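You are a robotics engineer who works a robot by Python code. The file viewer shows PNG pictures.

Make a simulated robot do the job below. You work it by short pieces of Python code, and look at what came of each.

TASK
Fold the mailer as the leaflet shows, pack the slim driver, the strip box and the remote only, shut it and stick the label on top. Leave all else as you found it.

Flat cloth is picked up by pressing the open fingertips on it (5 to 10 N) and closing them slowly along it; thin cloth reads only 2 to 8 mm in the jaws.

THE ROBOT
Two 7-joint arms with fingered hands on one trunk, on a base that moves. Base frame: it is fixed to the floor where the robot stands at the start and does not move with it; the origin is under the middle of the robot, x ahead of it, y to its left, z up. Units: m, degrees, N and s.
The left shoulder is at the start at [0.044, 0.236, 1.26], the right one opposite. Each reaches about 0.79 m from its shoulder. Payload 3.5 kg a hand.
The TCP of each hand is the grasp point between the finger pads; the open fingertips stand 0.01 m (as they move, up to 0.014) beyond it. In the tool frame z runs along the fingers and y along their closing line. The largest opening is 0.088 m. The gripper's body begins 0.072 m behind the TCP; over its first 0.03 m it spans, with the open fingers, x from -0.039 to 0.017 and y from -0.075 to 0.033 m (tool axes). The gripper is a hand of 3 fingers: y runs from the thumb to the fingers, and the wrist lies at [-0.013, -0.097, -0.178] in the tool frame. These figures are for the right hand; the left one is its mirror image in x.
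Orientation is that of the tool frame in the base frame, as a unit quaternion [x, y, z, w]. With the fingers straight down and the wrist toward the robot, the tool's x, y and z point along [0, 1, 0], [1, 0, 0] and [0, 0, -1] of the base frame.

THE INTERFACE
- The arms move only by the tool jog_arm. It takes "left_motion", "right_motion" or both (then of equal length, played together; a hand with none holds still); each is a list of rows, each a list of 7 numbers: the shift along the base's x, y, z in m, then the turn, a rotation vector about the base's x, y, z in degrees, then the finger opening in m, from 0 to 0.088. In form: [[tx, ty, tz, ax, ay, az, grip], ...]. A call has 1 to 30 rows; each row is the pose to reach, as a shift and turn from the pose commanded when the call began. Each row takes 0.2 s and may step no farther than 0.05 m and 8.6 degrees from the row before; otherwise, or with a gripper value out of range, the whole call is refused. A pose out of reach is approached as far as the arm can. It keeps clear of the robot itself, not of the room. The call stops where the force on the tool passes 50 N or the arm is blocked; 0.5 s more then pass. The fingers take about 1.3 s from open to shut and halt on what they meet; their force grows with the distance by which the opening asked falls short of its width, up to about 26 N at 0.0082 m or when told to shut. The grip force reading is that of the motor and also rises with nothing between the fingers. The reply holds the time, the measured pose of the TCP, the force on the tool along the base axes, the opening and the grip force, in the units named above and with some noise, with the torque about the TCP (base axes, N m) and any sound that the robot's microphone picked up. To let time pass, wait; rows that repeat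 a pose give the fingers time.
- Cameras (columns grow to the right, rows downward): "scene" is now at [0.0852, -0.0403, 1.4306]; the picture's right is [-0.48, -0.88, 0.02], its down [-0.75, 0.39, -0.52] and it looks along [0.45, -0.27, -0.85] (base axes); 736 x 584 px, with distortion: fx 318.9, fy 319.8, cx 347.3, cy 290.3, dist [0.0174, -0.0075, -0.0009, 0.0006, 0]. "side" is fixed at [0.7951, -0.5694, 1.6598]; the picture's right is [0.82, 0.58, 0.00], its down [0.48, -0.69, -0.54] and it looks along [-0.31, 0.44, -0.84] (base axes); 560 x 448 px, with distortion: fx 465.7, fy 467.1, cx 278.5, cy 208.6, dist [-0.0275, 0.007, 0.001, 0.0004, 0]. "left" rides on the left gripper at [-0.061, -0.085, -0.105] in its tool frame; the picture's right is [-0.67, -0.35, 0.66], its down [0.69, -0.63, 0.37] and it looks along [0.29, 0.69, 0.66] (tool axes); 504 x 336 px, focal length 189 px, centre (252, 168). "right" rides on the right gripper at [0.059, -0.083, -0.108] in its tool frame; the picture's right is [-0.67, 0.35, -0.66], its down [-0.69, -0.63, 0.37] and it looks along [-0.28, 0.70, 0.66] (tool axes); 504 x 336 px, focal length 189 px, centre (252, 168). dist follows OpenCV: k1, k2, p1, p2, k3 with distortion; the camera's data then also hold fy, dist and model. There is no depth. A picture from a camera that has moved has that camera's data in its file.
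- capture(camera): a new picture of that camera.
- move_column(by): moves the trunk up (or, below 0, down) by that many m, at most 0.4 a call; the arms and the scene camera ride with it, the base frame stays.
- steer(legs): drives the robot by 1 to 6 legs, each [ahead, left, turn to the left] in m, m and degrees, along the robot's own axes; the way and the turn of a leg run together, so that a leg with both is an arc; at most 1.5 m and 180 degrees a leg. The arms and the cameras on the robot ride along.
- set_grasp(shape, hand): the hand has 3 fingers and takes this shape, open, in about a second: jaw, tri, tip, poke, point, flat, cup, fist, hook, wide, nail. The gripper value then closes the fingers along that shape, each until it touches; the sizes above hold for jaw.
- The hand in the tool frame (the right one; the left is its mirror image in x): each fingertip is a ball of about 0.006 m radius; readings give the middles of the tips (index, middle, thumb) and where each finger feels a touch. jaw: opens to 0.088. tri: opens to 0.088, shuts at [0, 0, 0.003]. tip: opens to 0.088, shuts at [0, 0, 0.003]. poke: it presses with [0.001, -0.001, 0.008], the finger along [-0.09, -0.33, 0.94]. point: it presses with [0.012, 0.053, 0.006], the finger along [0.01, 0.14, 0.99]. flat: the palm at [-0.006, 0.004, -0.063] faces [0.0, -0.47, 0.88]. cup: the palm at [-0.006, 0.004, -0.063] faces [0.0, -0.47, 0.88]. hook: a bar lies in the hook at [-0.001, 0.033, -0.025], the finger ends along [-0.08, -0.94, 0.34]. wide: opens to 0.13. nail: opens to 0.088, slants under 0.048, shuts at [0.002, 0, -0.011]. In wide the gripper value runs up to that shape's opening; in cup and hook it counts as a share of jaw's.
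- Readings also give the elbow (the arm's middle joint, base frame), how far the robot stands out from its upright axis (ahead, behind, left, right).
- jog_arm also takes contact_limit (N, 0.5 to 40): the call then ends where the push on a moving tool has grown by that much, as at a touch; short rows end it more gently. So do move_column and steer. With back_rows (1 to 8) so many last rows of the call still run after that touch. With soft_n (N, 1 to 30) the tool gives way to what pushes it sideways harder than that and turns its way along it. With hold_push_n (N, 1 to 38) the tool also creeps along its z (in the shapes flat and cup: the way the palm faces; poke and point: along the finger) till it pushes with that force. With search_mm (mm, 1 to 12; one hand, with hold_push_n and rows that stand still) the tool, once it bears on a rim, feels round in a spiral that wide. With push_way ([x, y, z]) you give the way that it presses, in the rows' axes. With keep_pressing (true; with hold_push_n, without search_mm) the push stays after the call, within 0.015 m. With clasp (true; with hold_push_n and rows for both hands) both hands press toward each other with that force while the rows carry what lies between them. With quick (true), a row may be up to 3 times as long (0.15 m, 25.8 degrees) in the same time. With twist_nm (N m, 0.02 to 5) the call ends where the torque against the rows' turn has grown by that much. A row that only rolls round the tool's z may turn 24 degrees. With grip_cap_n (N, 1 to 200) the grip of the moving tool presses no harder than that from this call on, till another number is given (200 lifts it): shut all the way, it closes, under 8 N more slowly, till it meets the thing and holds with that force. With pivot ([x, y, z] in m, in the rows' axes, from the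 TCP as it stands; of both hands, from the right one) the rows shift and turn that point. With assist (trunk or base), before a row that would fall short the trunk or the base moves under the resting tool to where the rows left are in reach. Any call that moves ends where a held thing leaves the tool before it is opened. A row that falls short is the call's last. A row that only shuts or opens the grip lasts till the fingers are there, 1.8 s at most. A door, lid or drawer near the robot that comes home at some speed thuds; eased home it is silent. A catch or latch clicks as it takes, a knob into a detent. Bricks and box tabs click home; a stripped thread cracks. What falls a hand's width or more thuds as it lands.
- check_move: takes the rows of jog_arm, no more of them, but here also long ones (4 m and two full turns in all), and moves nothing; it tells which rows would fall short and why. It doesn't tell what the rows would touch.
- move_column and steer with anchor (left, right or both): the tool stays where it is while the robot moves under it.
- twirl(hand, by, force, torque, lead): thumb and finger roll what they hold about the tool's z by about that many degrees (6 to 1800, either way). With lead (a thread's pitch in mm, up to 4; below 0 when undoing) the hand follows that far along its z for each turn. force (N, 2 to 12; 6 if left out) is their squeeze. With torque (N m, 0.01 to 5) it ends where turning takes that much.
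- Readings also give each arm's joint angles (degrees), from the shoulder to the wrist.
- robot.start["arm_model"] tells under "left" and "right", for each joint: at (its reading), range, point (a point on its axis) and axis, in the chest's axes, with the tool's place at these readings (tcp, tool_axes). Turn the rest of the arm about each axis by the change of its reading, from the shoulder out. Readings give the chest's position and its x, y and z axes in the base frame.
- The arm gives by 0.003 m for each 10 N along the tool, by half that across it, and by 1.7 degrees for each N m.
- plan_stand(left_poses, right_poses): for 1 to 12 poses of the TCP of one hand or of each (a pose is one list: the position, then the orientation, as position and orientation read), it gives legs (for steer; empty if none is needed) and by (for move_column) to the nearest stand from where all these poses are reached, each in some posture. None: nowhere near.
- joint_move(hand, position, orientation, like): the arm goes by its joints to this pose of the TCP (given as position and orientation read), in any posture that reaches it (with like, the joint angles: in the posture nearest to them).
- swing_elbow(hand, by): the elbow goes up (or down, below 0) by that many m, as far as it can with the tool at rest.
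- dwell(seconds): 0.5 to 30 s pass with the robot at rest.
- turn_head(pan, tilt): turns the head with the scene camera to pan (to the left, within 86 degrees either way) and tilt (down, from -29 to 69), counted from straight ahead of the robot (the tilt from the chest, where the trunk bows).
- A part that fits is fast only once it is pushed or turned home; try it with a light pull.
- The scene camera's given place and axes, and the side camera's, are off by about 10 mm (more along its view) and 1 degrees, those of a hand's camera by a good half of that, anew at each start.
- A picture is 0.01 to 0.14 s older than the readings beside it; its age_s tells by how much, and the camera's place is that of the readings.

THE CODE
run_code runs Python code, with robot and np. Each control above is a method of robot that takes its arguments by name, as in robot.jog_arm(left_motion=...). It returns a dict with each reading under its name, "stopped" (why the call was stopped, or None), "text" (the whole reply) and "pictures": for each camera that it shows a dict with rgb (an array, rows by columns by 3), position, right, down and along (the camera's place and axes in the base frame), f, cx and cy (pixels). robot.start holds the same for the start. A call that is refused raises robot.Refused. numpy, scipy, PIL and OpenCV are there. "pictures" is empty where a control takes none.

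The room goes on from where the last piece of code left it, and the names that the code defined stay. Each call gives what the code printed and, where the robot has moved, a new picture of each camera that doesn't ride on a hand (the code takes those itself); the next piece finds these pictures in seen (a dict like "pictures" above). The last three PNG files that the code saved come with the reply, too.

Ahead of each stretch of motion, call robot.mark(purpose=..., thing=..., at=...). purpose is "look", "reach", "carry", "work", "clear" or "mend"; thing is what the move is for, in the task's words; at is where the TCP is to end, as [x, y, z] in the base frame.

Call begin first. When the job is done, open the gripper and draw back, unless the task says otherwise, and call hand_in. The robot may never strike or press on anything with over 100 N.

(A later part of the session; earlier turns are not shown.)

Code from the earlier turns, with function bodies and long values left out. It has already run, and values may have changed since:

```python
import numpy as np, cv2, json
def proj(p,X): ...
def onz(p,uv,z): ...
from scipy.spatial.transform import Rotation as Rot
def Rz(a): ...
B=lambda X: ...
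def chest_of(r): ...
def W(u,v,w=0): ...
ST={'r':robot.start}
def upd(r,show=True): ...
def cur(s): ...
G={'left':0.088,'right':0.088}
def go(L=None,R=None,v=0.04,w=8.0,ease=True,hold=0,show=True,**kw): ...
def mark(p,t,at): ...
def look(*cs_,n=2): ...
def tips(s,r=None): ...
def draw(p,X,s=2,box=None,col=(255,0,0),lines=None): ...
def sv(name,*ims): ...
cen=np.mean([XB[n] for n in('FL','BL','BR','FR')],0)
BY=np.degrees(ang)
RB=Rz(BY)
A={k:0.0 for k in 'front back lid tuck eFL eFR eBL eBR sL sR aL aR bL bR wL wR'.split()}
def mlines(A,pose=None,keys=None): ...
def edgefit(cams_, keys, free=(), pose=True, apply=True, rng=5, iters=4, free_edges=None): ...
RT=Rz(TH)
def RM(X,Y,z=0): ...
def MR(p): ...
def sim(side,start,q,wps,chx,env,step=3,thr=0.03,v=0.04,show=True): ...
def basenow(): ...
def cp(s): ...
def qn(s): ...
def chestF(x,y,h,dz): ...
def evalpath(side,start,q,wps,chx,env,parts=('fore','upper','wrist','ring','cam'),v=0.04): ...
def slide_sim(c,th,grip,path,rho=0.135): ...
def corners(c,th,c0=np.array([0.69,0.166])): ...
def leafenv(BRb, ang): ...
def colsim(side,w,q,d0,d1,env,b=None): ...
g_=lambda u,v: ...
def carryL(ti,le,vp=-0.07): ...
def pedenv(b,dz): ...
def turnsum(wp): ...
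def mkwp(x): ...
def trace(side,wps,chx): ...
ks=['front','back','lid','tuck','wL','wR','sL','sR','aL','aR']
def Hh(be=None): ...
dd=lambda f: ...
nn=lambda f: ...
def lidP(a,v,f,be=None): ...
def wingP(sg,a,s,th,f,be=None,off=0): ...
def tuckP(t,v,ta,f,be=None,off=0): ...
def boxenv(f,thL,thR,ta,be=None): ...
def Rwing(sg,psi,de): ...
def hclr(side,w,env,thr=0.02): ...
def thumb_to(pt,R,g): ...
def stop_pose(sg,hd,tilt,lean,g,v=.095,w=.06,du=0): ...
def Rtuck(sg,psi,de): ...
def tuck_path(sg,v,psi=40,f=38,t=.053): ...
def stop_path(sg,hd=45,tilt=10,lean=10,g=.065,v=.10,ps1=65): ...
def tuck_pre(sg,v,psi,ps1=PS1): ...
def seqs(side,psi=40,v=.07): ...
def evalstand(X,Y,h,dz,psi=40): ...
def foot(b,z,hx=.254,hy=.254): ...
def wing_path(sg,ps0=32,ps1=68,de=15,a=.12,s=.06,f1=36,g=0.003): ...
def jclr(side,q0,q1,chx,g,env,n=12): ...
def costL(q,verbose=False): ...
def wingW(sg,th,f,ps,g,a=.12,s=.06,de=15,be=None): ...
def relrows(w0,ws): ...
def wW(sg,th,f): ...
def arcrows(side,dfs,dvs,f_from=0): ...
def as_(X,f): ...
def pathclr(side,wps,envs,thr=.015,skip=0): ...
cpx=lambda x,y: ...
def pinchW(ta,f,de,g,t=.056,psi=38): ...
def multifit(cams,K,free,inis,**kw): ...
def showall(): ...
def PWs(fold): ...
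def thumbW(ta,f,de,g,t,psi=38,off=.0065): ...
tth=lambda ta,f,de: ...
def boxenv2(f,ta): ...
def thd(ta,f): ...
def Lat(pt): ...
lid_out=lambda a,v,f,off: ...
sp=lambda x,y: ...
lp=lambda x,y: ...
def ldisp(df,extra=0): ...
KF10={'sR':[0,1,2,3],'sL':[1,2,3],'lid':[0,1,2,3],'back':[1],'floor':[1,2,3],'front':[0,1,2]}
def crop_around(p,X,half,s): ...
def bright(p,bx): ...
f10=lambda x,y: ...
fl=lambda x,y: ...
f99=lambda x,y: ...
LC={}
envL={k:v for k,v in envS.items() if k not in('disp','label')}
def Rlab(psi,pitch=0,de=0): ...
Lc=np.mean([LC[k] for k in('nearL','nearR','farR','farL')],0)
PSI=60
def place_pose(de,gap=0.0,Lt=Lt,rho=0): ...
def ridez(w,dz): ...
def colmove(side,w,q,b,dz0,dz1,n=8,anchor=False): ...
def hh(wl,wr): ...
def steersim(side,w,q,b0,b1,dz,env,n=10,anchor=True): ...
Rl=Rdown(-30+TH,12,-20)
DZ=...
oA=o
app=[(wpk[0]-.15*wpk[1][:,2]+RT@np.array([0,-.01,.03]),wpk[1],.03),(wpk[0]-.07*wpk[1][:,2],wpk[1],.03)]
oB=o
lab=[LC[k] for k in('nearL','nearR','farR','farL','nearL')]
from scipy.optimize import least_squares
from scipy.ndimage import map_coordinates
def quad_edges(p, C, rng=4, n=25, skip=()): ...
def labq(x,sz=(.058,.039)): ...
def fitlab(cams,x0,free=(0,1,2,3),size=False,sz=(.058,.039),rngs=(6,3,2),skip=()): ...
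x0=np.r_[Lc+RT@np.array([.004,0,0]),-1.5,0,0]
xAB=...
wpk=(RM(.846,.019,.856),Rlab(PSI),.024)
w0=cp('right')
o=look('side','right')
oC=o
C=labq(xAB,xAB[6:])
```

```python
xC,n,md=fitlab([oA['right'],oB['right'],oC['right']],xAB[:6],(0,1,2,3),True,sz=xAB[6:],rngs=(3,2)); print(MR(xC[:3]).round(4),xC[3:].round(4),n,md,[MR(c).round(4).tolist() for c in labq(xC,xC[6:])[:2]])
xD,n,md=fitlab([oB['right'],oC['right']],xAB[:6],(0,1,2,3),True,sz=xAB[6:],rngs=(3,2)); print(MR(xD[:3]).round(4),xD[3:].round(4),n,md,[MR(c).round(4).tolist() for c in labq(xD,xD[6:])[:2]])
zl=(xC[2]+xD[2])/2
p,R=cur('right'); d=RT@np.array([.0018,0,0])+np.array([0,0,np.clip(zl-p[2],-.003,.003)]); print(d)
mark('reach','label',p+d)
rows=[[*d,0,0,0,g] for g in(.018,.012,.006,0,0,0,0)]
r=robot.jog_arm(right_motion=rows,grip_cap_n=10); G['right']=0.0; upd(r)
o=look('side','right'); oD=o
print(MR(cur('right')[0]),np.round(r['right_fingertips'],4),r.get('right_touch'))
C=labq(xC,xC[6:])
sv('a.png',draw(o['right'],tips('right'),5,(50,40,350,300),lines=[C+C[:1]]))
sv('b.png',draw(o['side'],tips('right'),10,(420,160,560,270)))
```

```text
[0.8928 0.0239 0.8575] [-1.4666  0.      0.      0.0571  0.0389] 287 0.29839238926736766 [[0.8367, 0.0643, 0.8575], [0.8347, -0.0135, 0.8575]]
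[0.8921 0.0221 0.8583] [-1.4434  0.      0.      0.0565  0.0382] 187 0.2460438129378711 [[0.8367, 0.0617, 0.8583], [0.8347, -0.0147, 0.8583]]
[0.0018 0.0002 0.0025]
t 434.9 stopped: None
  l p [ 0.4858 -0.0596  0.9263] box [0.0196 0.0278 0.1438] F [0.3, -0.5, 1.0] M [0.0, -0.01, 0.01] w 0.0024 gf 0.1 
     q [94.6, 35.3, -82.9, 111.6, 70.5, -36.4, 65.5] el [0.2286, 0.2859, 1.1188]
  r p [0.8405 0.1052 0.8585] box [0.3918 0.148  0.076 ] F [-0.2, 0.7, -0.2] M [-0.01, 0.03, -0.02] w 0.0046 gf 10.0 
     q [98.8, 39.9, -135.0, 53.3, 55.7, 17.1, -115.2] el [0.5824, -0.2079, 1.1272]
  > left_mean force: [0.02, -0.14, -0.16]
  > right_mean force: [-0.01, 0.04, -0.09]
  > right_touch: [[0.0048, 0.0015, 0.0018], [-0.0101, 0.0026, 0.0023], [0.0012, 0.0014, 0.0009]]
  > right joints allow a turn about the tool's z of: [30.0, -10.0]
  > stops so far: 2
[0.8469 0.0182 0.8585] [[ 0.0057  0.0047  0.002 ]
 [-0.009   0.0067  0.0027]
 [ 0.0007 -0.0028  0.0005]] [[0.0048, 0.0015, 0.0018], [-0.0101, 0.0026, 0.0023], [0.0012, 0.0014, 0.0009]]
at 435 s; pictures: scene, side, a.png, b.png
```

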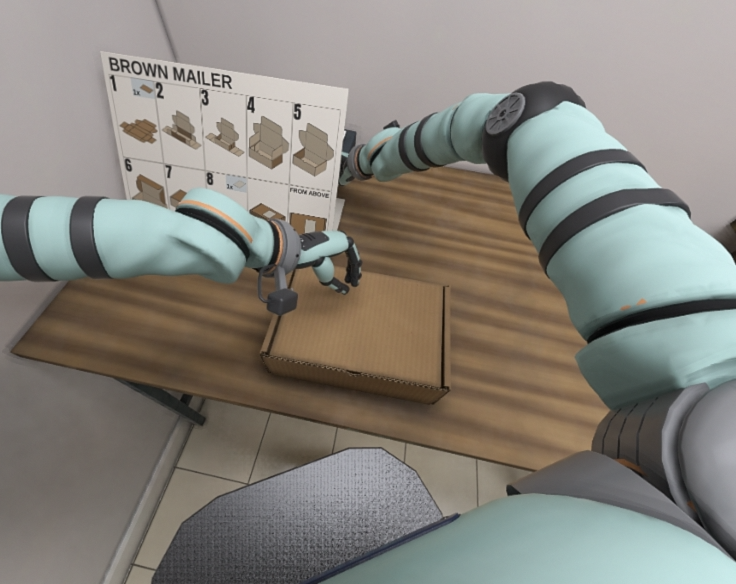

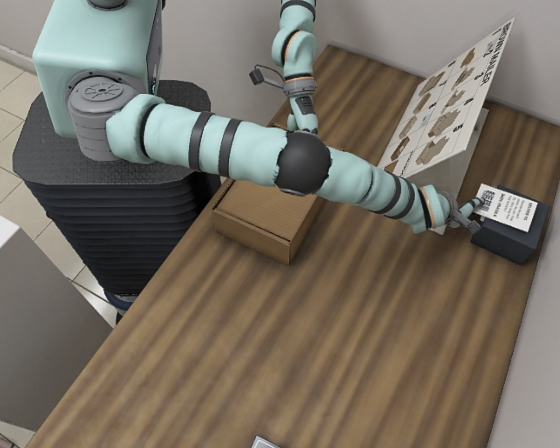

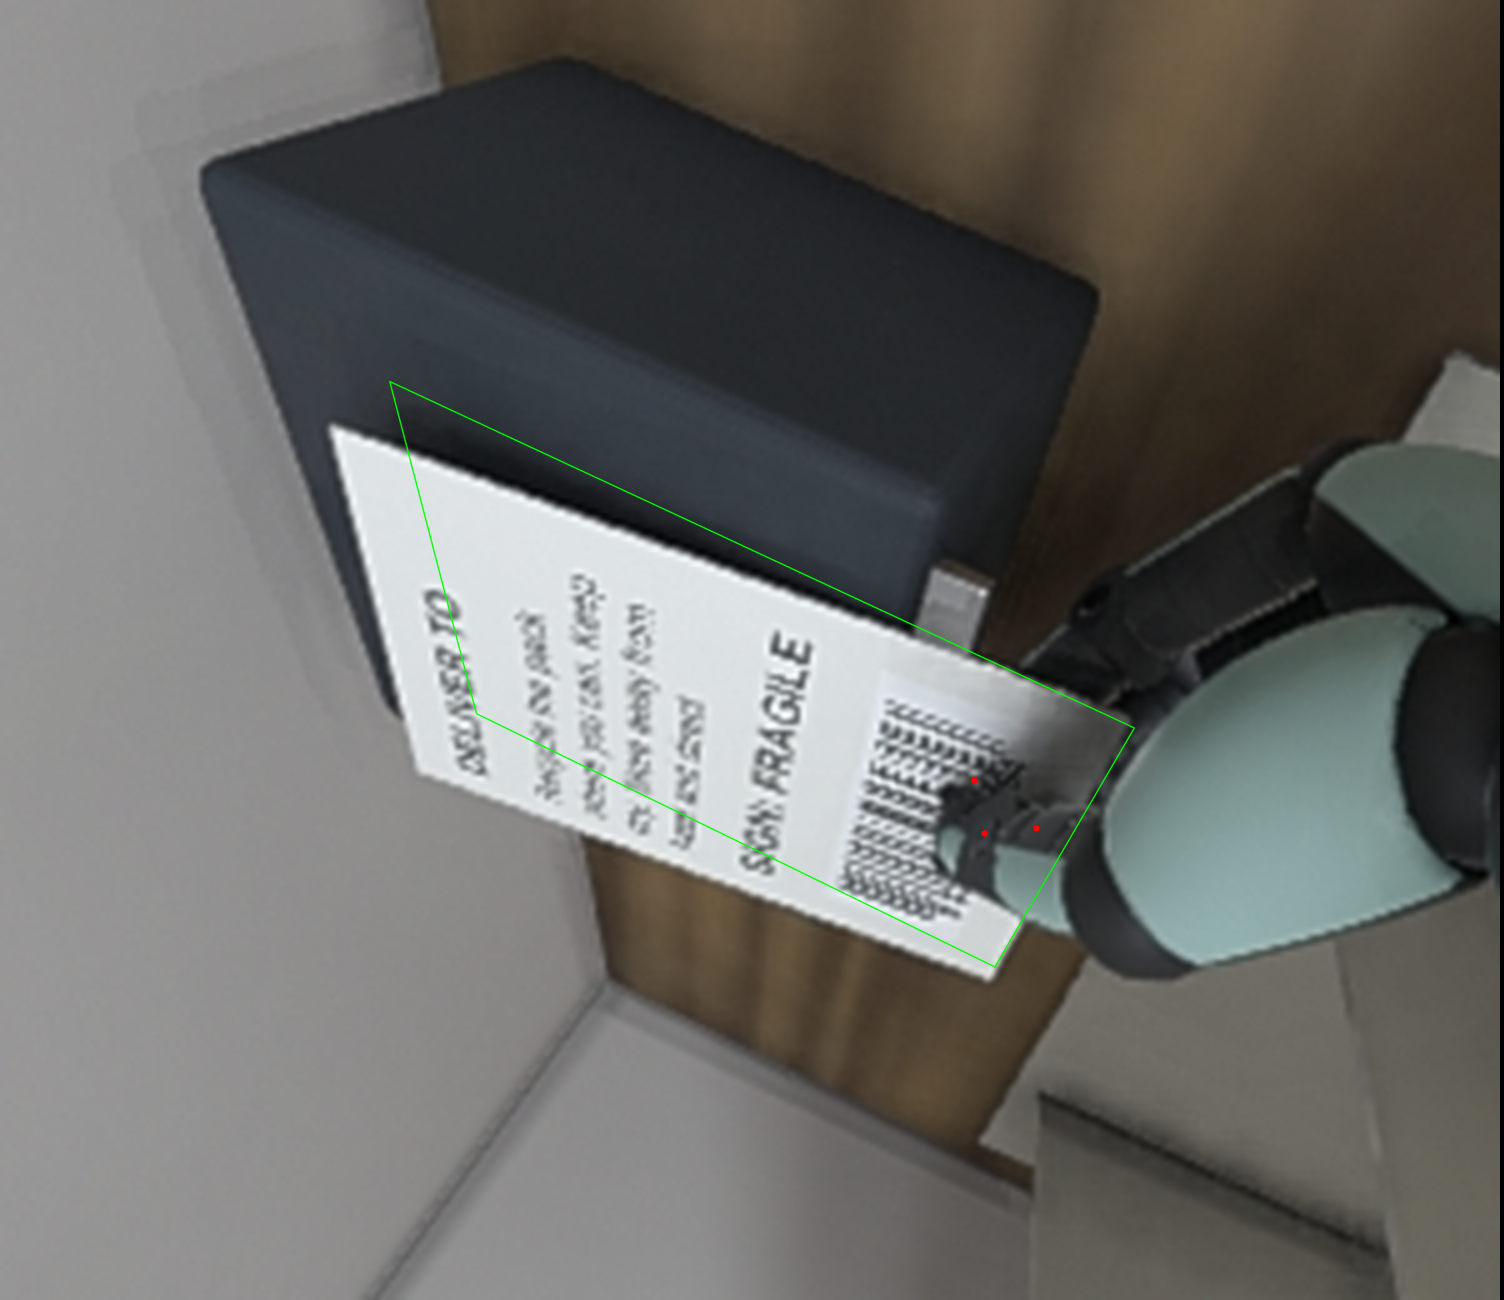

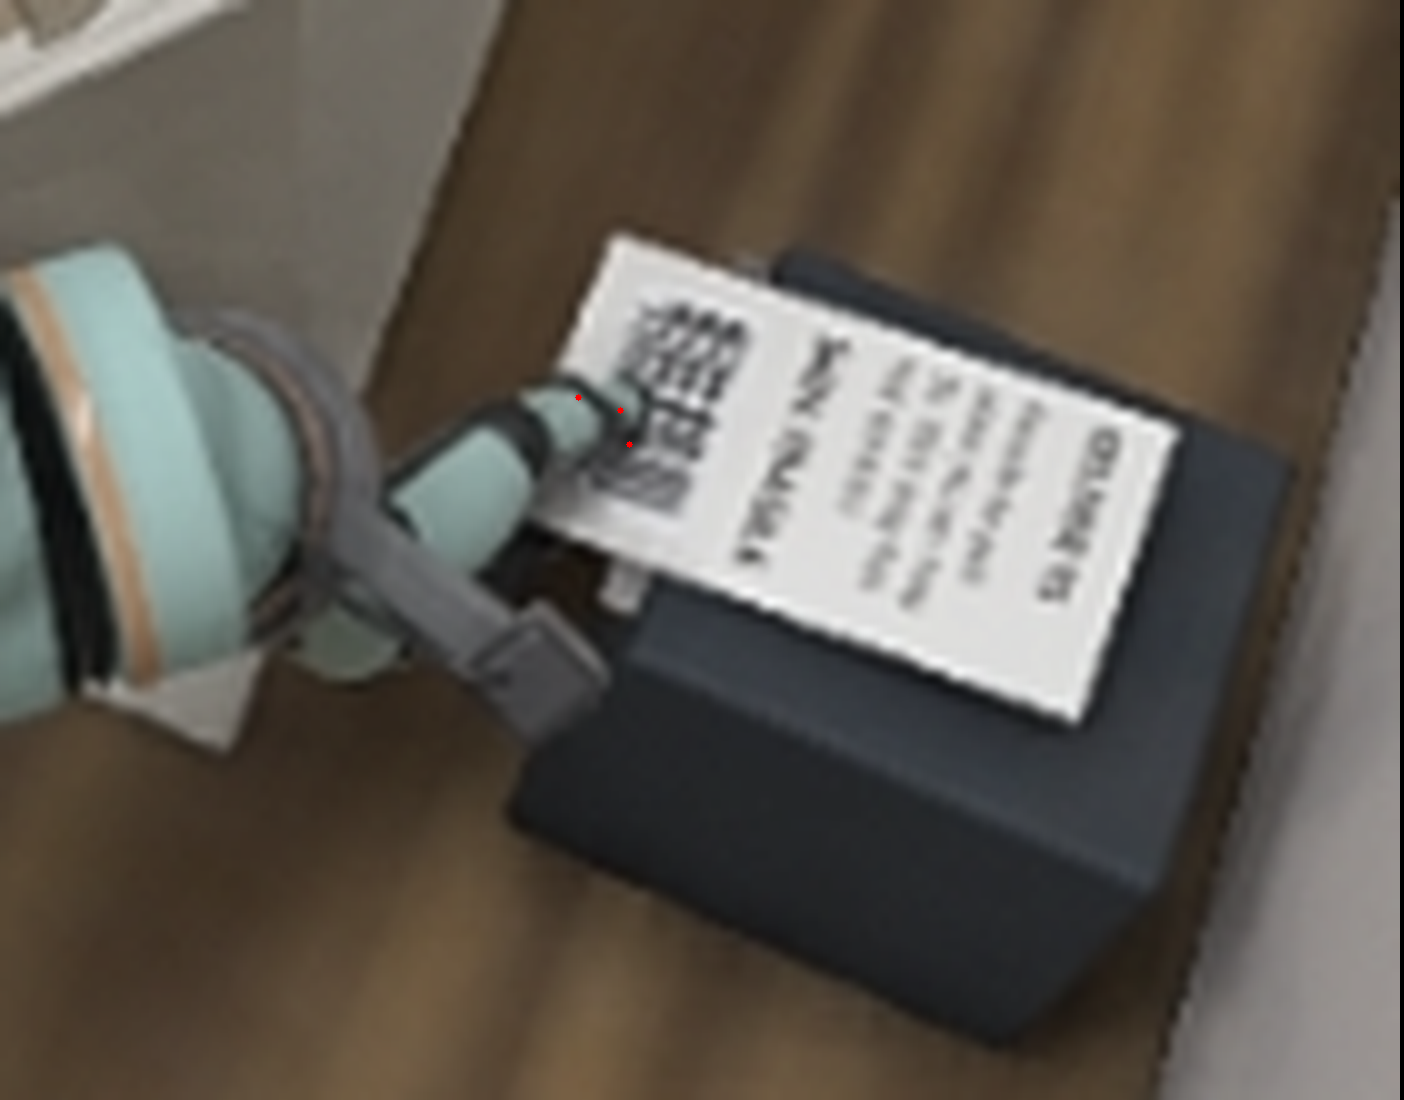

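```python
SZ=(.0572,.0387)
p_=oD['right']; corners=np.array([[993,981],[1134,728],[329,424],[417,773]])/5+np.array([50,40])-.4
def resid(x): 
    C=labq(x,SZ); return np.r_[(proj(p_,np.array(C))-corners).ravel()]
s=least_squares(resid,np.r_[xC[:4],-5,0],x_scale=[.001]*3+[1]*3); print(s.x.round(4),np.abs(s.fun).max())
xH,n,md=fitlab([oD['right']],s.x,(0,1,2,3,4,5),sz=SZ,rngs=(3,2),skip=(0,)); print(xH.round(4),n,md)
def labR(x): return RT@Rz(x[3])@Rot.from_euler('yx',[x[4],x[5]],degrees=True).as_matrix()
p,R=cur('right'); Lt=(R.T@(xH[:3]-p),R.T@labR(xH)); print('label in tool',Lt[0].round(4),Lt[1].round(3))
print('touch pts in label frame',((np.array(ST['r']['right_touch'])-Lt[0])@Lt[1]).round(4))
C=labq(xH,SZ)
sv('a.png',draw(oD['right'],tips('right'),3.3,(50,40,350,300),lines=[C+C[:1]]),draw(oD['side'],tips('right'),7,(420,160,560,270),lines=[C+C[:1]]))
for de in (8,12,16,20,25):
    for rho in (0,):
        w=place_pose(de,Lt=Lt,rho=rho); print(de,B(w[0]).round(3),(RB.T@w[1][:,2]).round(2),hclr('right',w,{'box':envL['box']},.05))
ch1=chest_of(ST['r']); b1=basenow()
car=[(RM(.843,.0,.882),R,0),(RM(.80,-.14,.90),R,0),(RM(.63,-.18,.935),R,0)]
w,q=sim('right',cp('right'),qn('right'),car,ch1,envL,2,.045)
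for dz2 in (.04,.08,.12):
    w2,q2=colmove('right',w,q,b1,DZ,dz2,anchor=True); e2=dict(envL); e2.update(pedenv(b1,dz2))
    w3,q3,i4=evalpath('right',w2,q2,[place_pose(16,.03,Lt),place_pose(16,0,Lt)],chestF(*b1,dz2),e2); print(dz2,np.round(q2),np.round(q3),i4)
    w4,q4,i4=evalpath('right',w3,q3,[(w3[0]-RB[:,0]*.035,w3[1],.01)],chestF(*b1,dz2),e2); print('     out',np.round(q4),i4)
    wl,ql=colmove('left',cp('left'),qn('left'),b1,DZ,dz2); pin=(W(.05,-.0195,.093),Rl,0)
    wl,ql,i2=evalpath('left',wl,ql,[(pin[0]+[0,0,.04],Rl,0),pin],chestF(*b1,dz2),e2); print('     left',np.round(ql),i2)
```

```text
[ 0.8849  0.1162  0.8645 -1.494  -6.4423  3.2609] 0.6282222753543465
[ 0.886   0.1167  0.8638 -1.007  -6.4472  3.8298  0.0572  0.0387] 75 0.0749556713967987
label in tool [ 0.0367 -0.0052  0.0292] [[ 0.871 -0.487 -0.063]
 [-0.11  -0.069 -0.992]
 [ 0.478  0.871 -0.114]]
touch pts in label frame [[-0.0417 -0.0087 -0.0015]
 [-0.0545 -0.0011 -0.0017]
 [-0.0452 -0.0078 -0.0011]]
8 [-0.045 -0.027  0.104] [ 0.46  0.87 -0.18] {'box:idxT': 1, 'box:palm': -3, 'box:mid': -11, 'box:thT': 14, 'box:th': 22, 'box:thB': 31, 'box:idx': -11, 'box:midT': 3}
12 [-0.044 -0.027  0.111] [ 0.44  0.87 -0.21] {'box:idxT': 8, 'box:palm': 7, 'box:mid': -2, 'box:thT': 21, 'box:th': 29, 'box:thB': 40, 'box:idx': -3, 'box:midT': 11}
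16 [-0.042 -0.027  0.118] [ 0.43  0.87 -0.24] {'box:idxT': 15, 'box:palm': 17, 'box:mid': 8, 'box:thT': 28, 'box:th': 36, 'box:thB': 48, 'box:idx': 6, 'box:midT': 19}
20 [-0.04  -0.027  0.125] [ 0.41  0.87 -0.27] {'box:idxT': 21, 'box:palm': 26, 'box:mid': 17, 'box:thT': 35, 'box:th': 43, 'box:idx': 14, 'box:midT': 26}
25 [-0.037 -0.027  0.134] [ 0.39  0.87 -0.31] {'box:idxT': 29, 'box:palm': 38, 'box:mid': 28, 'box:thT': 43, 'box:idx': 24, 'box:midT': 35}
 1 [ 0.83 -0.05  0.89] [101, 57, -126, 73, 57, 10, -127] el [ 0.57 -0.35  1.16]  {'disp:idxT': 41, 'bar:idxT': 40}
 3 [ 0.81 -0.12  0.9 ] [99, 73, -122, 87, 55, 8, -134] el [ 0.55 -0.43  1.18]  {}
 5 [ 0.74 -0.15  0.91] [81, 88, -97, 107, 53, -8, -135] el [ 0.51 -0.51  1.16]  {}
 7 [ 0.67 -0.17  0.93] [62, 98, -76, 126, 36, -19, -115] el [ 0.48 -0.55  1.16]  {}
 8 [ 0.63 -0.18  0.94] [56, 102, -71, 135, 27, -22, -104] el [ 0.46 -0.57  1.17]  {'box:mid': 37}
0.04 [  32.   70.  -69.  103.   -0.  -16. -101.] [ 27.  68. -80. 129.  12. -37. -94.] {'jm': 9, 'miss': 0.0, 'clr': (69, 'ped3:ring'), 'dq': 6, 'ez': (1.17, 1.21)}
     out [ 22.  66. -80. 133.   9. -44. -92.] {'jm': 11, 'miss': 0.0, 'clr': (40, 'ped3:ring'), 'dq': 6, 'ez': (1.16, 1.16)}
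     left [ 68.   5. -96.  61. 100. -11.   2.] {'jm': 28, 'miss': 0.0, 'clr': (67, 'box:ring'), 'dq': 27, 'ez': (1.16, 1.29)}
0.08 [  28.   64.  -67.   95.   -6.  -12. -102.] [ 23.  63. -80. 121.   8. -33. -95.] {'jm': 17, 'miss': 0.0, 'clr': (69, 'ped3:ring'), 'dq': 6, 'ez': (1.19, 1.22)}
     out [ 18.  61. -79. 124.   5. -38. -94.] {'jm': 20, 'miss': 0.0, 'clr': (40, 'ped3:ring'), 'dq': 5, 'ez': (1.17, 1.17)}
     left [ 55.  -1. -83.  47. 109. -21. -21.] {'jm': 22, 'miss': 0.0, 'clr': (67, 'box:ring'), 'dq': 24, 'ez': (1.15, 1.33)}
0.12 [  24.   56.  -64.   85.  -11.   -7. -104.] [ 20.  58. -80. 111.   4. -27. -97.] {'jm': 26, 'miss': 0.0, 'clr': (69, 'ped3:ring'), 'dq': 7, 'ez': (1.2, 1.23)}
     out [ 15.  56. -79. 115.   1. -32. -96.] {'jm': 29, 'miss': 0.0, 'clr': (40, 'ped3:ring'), 'dq': 5, 'ez': (1.19, 1.19)}
     left [ 49. -14. -63.  20. 120. -32. -53.] {'jm': 8, 'miss': 0.0, 'clr': (26, 'ped1:fore'), 'dq': 27, 'ez': (1.18, 1.37)}
at 435 s; pictures: a.png
```

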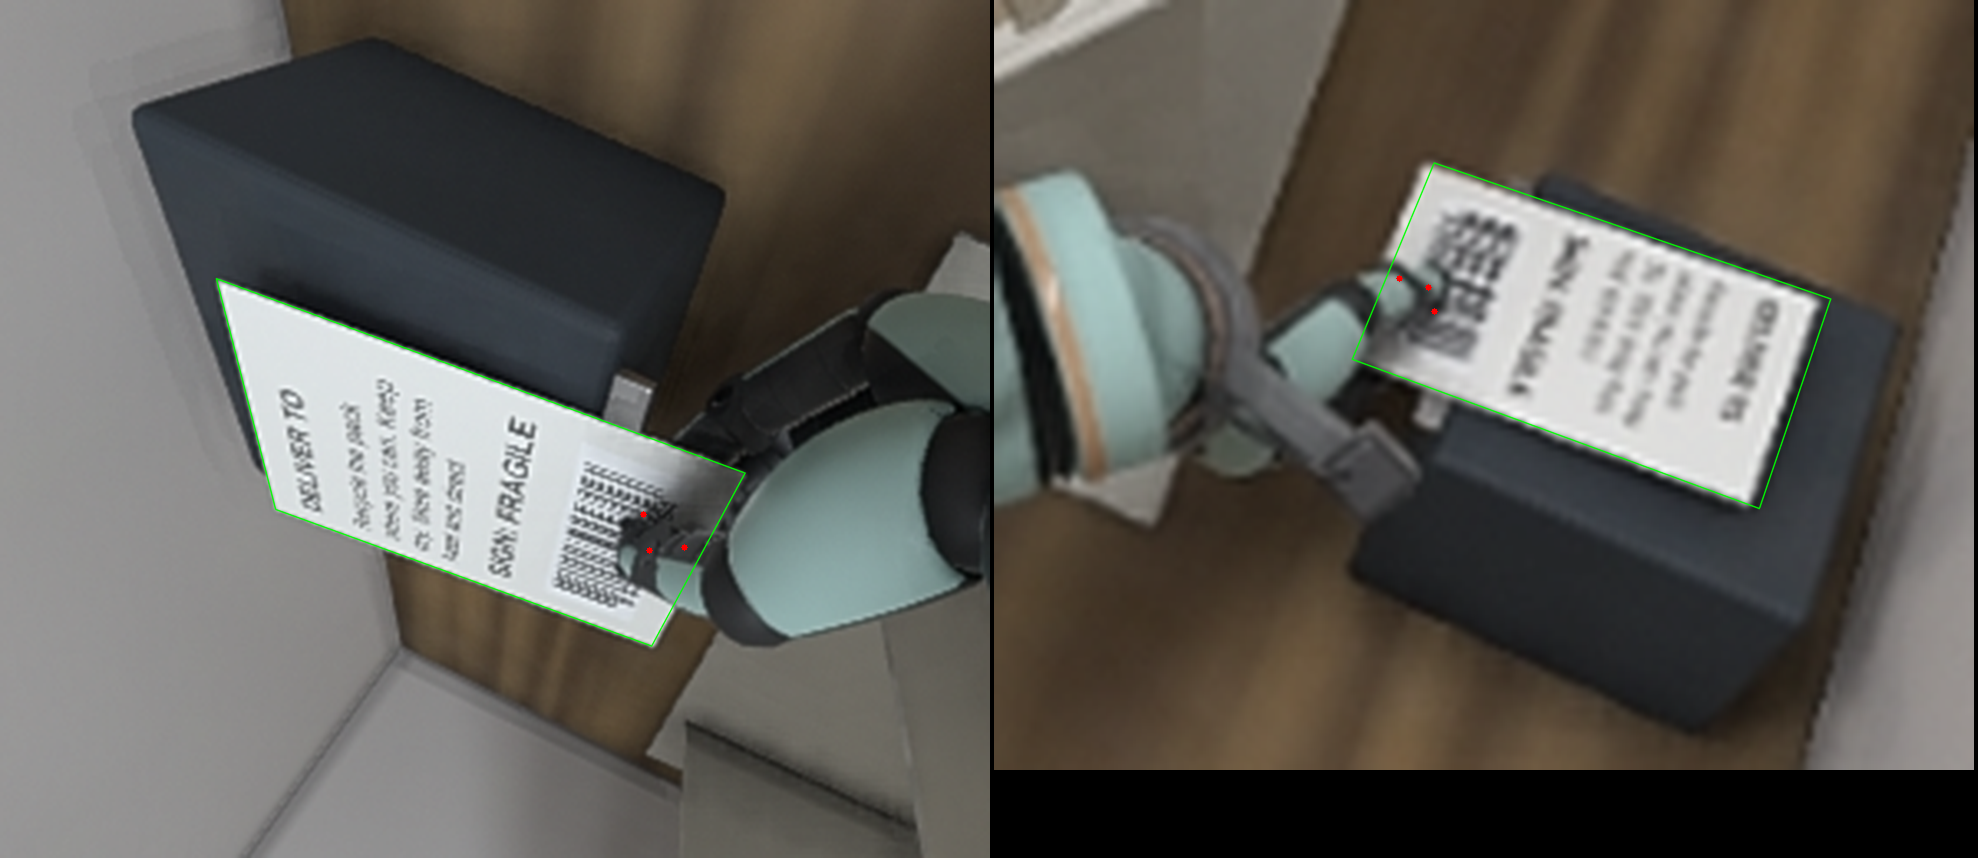

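```python
p,R=cur('right')
mark('carry','label',place_pose(16,0,Lt)[0])
r=go(R=[(RM(.843,.003,.884),R,0.0)],v=.01)
o=look('side','right'); oE=o
def labx(Lt_,side='right'):
    p,R=cur(side); Rw=RT.T@R@Lt_[1]; 
    yaw=np.degrees(np.arctan2(Rw[1,0],Rw[0,0]))
    s=least_squares(lambda a:(labR([0,0,0,*a])-R@Lt_[1]).ravel(),[yaw,0,0]); return np.r_[p+R@Lt_[0],s.x]
def relab(o,rngs=(4,2)):
    global Lt
    x,n,md=fitlab([o['right']],labx(Lt),(0,1,2,3,4,5),sz=SZ,rngs=rngs,skip=(0,)); p,R=cur('right'); Ln=(R.T@(x[:3]-p),R.T@labR(x))
    print('in-hand change',((Ln[0]-Lt[0])*1000).round(1),np.degrees(Rot.from_matrix(Ln[1]@Lt[1].T).as_rotvec()).round(2),n,round(md,2)); return x,Ln
x,Ln=relab(o); C=labq(x,SZ)
sv('a.png',draw(o['right'],tips('right'),3.3,(50,40,350,300),lines=[C+C[:1]]),draw(o['side'],tips('right'),7,(420,150,560,270),lines=[C+C[:1]]))
```

```text
t 436.8 stopped: None
  l p [ 0.4859 -0.0597  0.9263] box [0.0197 0.0277 0.1438] F [0.8, 0.6, 0.1] M [0.01, 0.02, 0.03] w 0.0024 gf 0.0 
     q [94.8, 35.4, -82.8, 111.7, 70.6, -36.6, 65.6] el [0.2286, 0.2859, 1.1188]
  r p [0.8382 0.0905 0.8837] box [0.3878 0.1337 0.1012] F [-0.3, -0.8, -0.8] M [0.02, 0.01, -0.03] w 0.0045 gf 10.2 
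     q [102.2, 46.4, -131.7, 61.8, 52.0, 13.3, -114.2] el [0.5874, -0.2362, 1.1547]
  > right_touch: [[0.0058, 0.0008, 0.0021], [-0.0102, 0.002, 0.002], [0.001, 0.0011, 0.0009]]
  > right joints allow a turn about the tool's z of: [40.0, -140.0]
  > stops so far: 2
in-hand change [-0.3  1.   2.5] [ 0.46 -0.61  0.56] 75 0.07
at 437 s; pictures: scene, side, a.png
```

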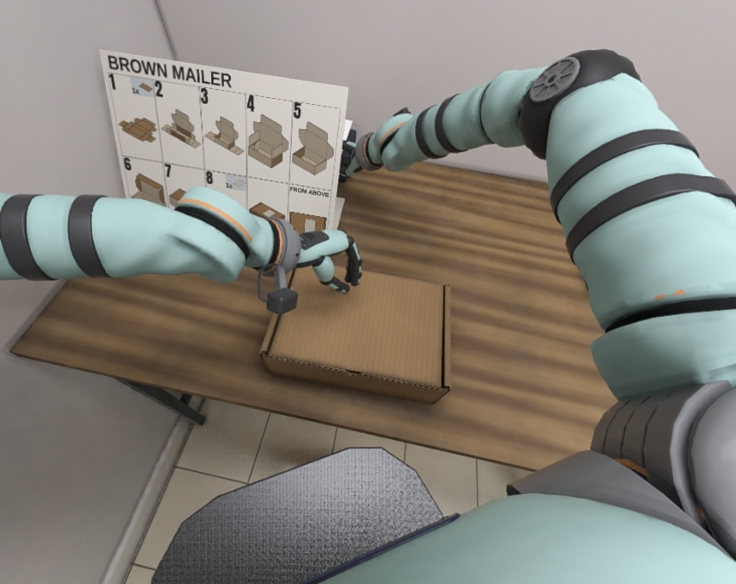

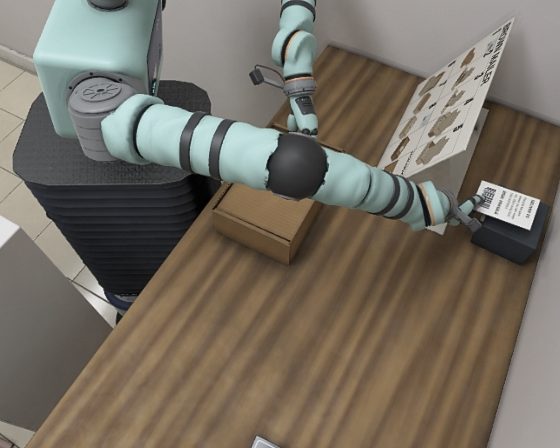

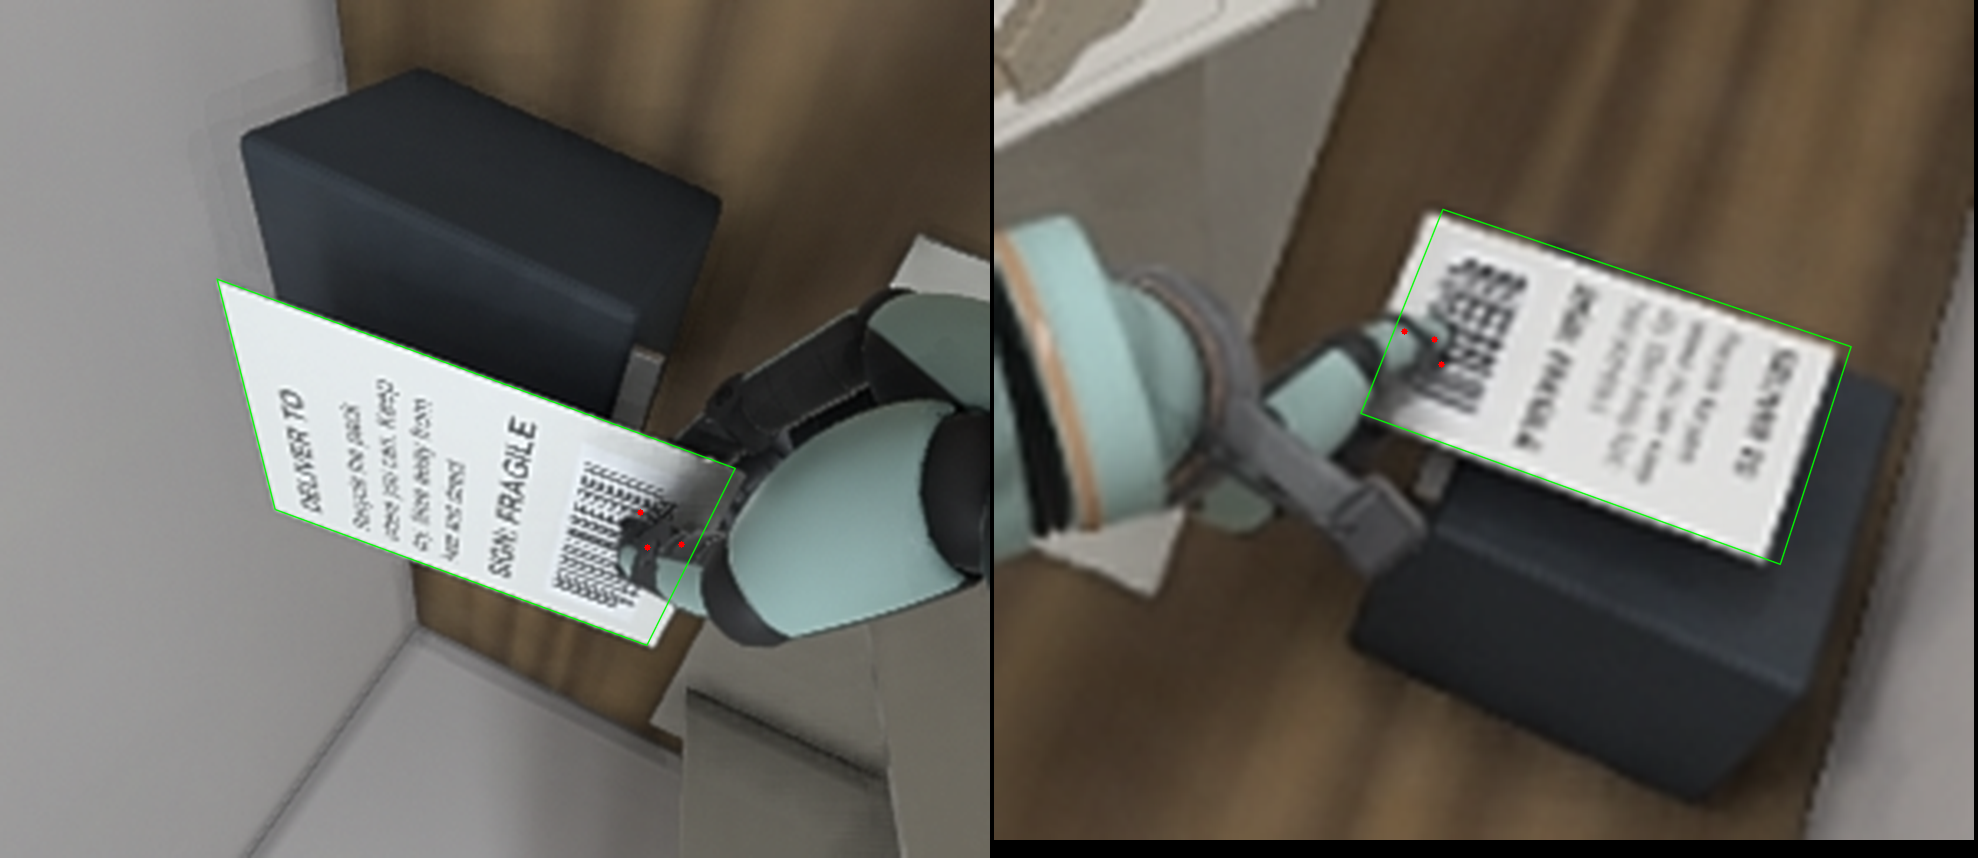

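```python
p,R=cur('right')
mark('carry','label',place_pose(16,0,Lt)[0])
r=go(R=[(RM(.80,-.14,.905),R,0.0),(RM(.63,-.18,.945),R,0.0)],v=.032)
o=look('right'); x,Ln=relab(o)
if not r['stopped']:
    r=robot.move_column(by=.185,anchor='right'); upd(r); DZ=r['trunk travel left (down, up)'][0]*-1-.326
    print(DZ,'elbows',MR(np.array(r['left_elbow'])),MR(np.array(r['right_elbow'])))
o=look('scene','side','left','right'); oF=o
x,Ln=relab(o); C=labq(x,SZ)
sv('a.png',draw(o['left'],tips('left'),1.95,lines=[C+C[:1]]+mlines(A,keys=ks)),draw(o['right'],tips('right'),1.95,lines=[C+C[:1]]+mlines(A,keys=ks)))
```

```text
t 440.3 stopped: None
  l p [ 0.4859 -0.06    0.9262] box [0.0197 0.0274 0.1437] F [0.4, 0.2, -1.3] M [-0.01, -0.03, 0.01] w 0.0024 gf 0.1 
     q [94.8, 35.5, -82.9, 111.5, 70.9, -36.3, 65.3] el [0.2286, 0.2859, 1.1188]
  r p [ 0.645  -0.1159  0.9466] box [ 0.1708 -0.0475  0.1641] F [-0.7, 0.1, -0.1] M [-0.01, -0.01, 0.0] w 0.0041 gf 10.2 
     q [73.7, 104.7, -88.3, 135.9, 27.6, -21.3, -103.6] el [0.509, -0.5184, 1.1896]
  > right_touch: [[0.0055, 0.0001, 0.0025], [-0.0093, 0.0021, 0.0009], [0.0011, 0.0009, 0.0008]]
  > right joints allow a turn about the tool's z of: [10.0, -210.0]
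  > stops so far: 2
in-hand change [0.3 0.  2.1] [ 0.54 -1.9   1.33] 75 0.09
t 443.6 stopped: None
  l p [ 0.485  -0.0594  1.1113] box [0.0189 0.0281 0.3288] F [-0.6, 0.0, 0.1] M [0.04, -0.01, -0.01] w 0.0024 gf 0.1 
     q [82.5, 30.7, -80.1, 99.7, 85.8, -35.2, 44.0] el [0.1904, 0.255, 1.2983]
  r p [ 0.6468 -0.1139  0.9466] box [ 0.1728 -0.0457  0.1641] F [0.3, 0.0, 0.5] M [-0.01, -0.01, 0.0] w 0.0041 gf 10.4 
     q [36.0, 70.9, -75.5, 102.7, -8.8, -15.8, -89.3] el [0.5042, -0.4927, 1.219]
  > right_touch: [[0.0058, 0.0005, 0.002], [-0.0085, 0.0026, 0.0018], [0.0011, 0.0011, 0.0008]]
  > stops so far: 2
0.05399999999999999 elbows [0.2156 0.2341 1.2983] [ 0.4509 -0.5419  1.219 ]
in-hand change [-2.5  1.2 -0. ] [ 1.11 -1.65  1.07] 75 0.08
at 444 s; pictures: scene, side, a.png
```

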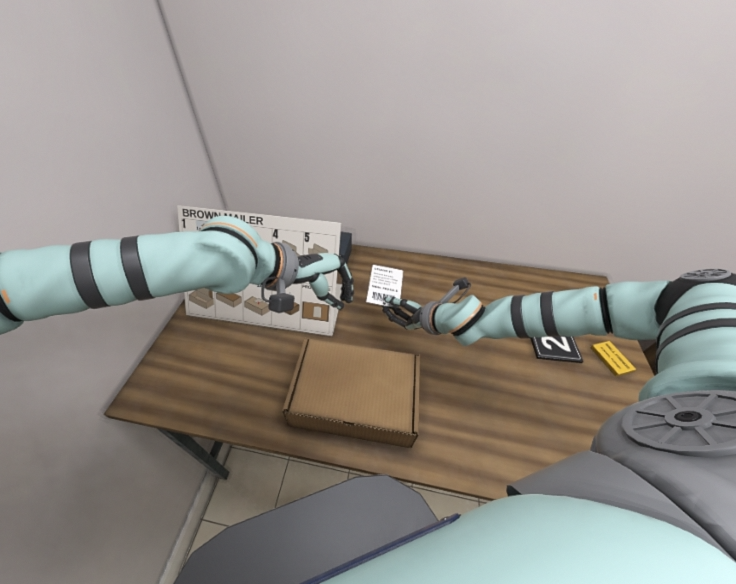

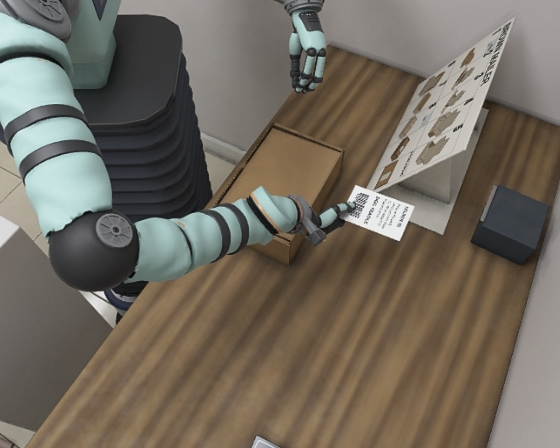

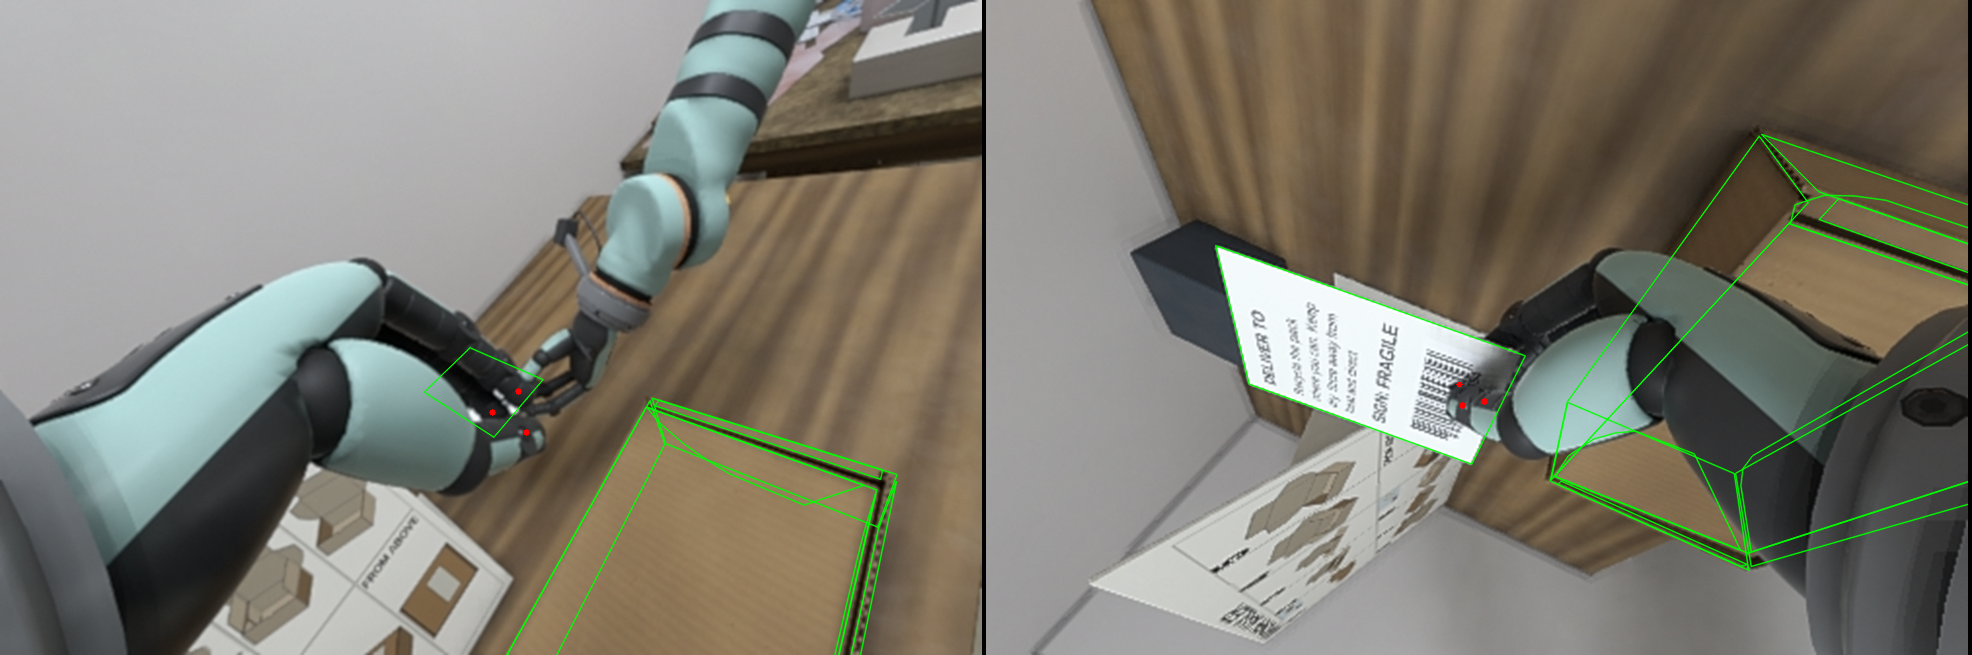

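```python
print(A)
c0=(cen.copy(),BY)
for nm,cs in [('side',[oF['side']]),('scene',[oF['scene']]),('hands',[oF['left'],oF['right']]),('robot',[oF['scene'],oF['left'],oF['right']])]:
    print(nm,end=' '); edgefit(cs,KF10,free=[],apply=False,rng=3)
xs,n,md=fitlab([oF['right'],oF['scene']],labx(Lt),(0,1,2,3,4,5),sz=SZ,rngs=(3,2),skip=()); print('r+scene',B(xs[:3]).round(4),xs[3:6].round(2),n,md)
xs2,n,md=fitlab([oF['right']],labx(Lt),(0,1,2,3,4,5),sz=SZ,rngs=(3,2),skip=()); print('r',B(xs2[:3]).round(4),xs2[3:6].round(2),n,md)
xs3,n,md=fitlab([oF['side'],oF['scene']],labx(Lt),(0,1,2,3,4,5),sz=SZ,rngs=(3,2),skip=()); print('side+scene',B(xs3[:3]).round(4),xs3[3:6].round(2),n,md)
print('old',B(labx(Lt)[:3]).round(4),labx(Lt)[3:].round(2))
C=labq(xs,SZ)
sv('a.png',draw(oF['right'],tips('right'),3.3,(90,90,320,280),lines=[C+C[:1]]),draw(oF['scene'],tips('right'),6,(270,250,440,460),lines=[C+C[:1]]+mlines(A,keys=ks)))
```

```text
{'front': 90, 'back': np.float64(90.12966375354594), 'lid': np.float64(92.64248865443078), 'tuck': 87, 'eFL': 90, 'eFR': 90, 'eBL': 90, 'eBR': 90, 'sL': np.float64(88.73947832882233), 'sR': np.float64(87.94266651574878), 'aL': 90, 'aR': 88, 'bL': 90, 'bR': 92, 'wL': 89, 'wR': 89}
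side edgefit cen [ 0.4706 -0.09    0.7825] yaw 7.48 {} n 203 med 0.3
scene edgefit cen [ 0.4698 -0.0891  0.7825] yaw 7.15 {} n 276 med 0.28
hands edgefit cen [ 0.4707 -0.0908  0.7825] yaw 7.43 {} n 216 med 0.52
robot edgefit cen [ 0.4703 -0.0899  0.7825] yaw 7.29 {} n 485 med 0.45
r+scene [ 0.2168 -0.0362  0.1658] [ 0.76 -5.37  6.2 ] 150 0.25144561513049374
r [0.2156 0.0034 0.1372] [ 2.18 -6.06 23.37] 61 0.13538147009694734
side+scene [ 0.2154 -0.0371  0.1651] [ 1.08 -5.42  4.76] 185 0.17461517876731314
old [ 0.2194 -0.04    0.1689] [-1.14 -5.83  3.76]
at 444 s; pictures: a.png
```

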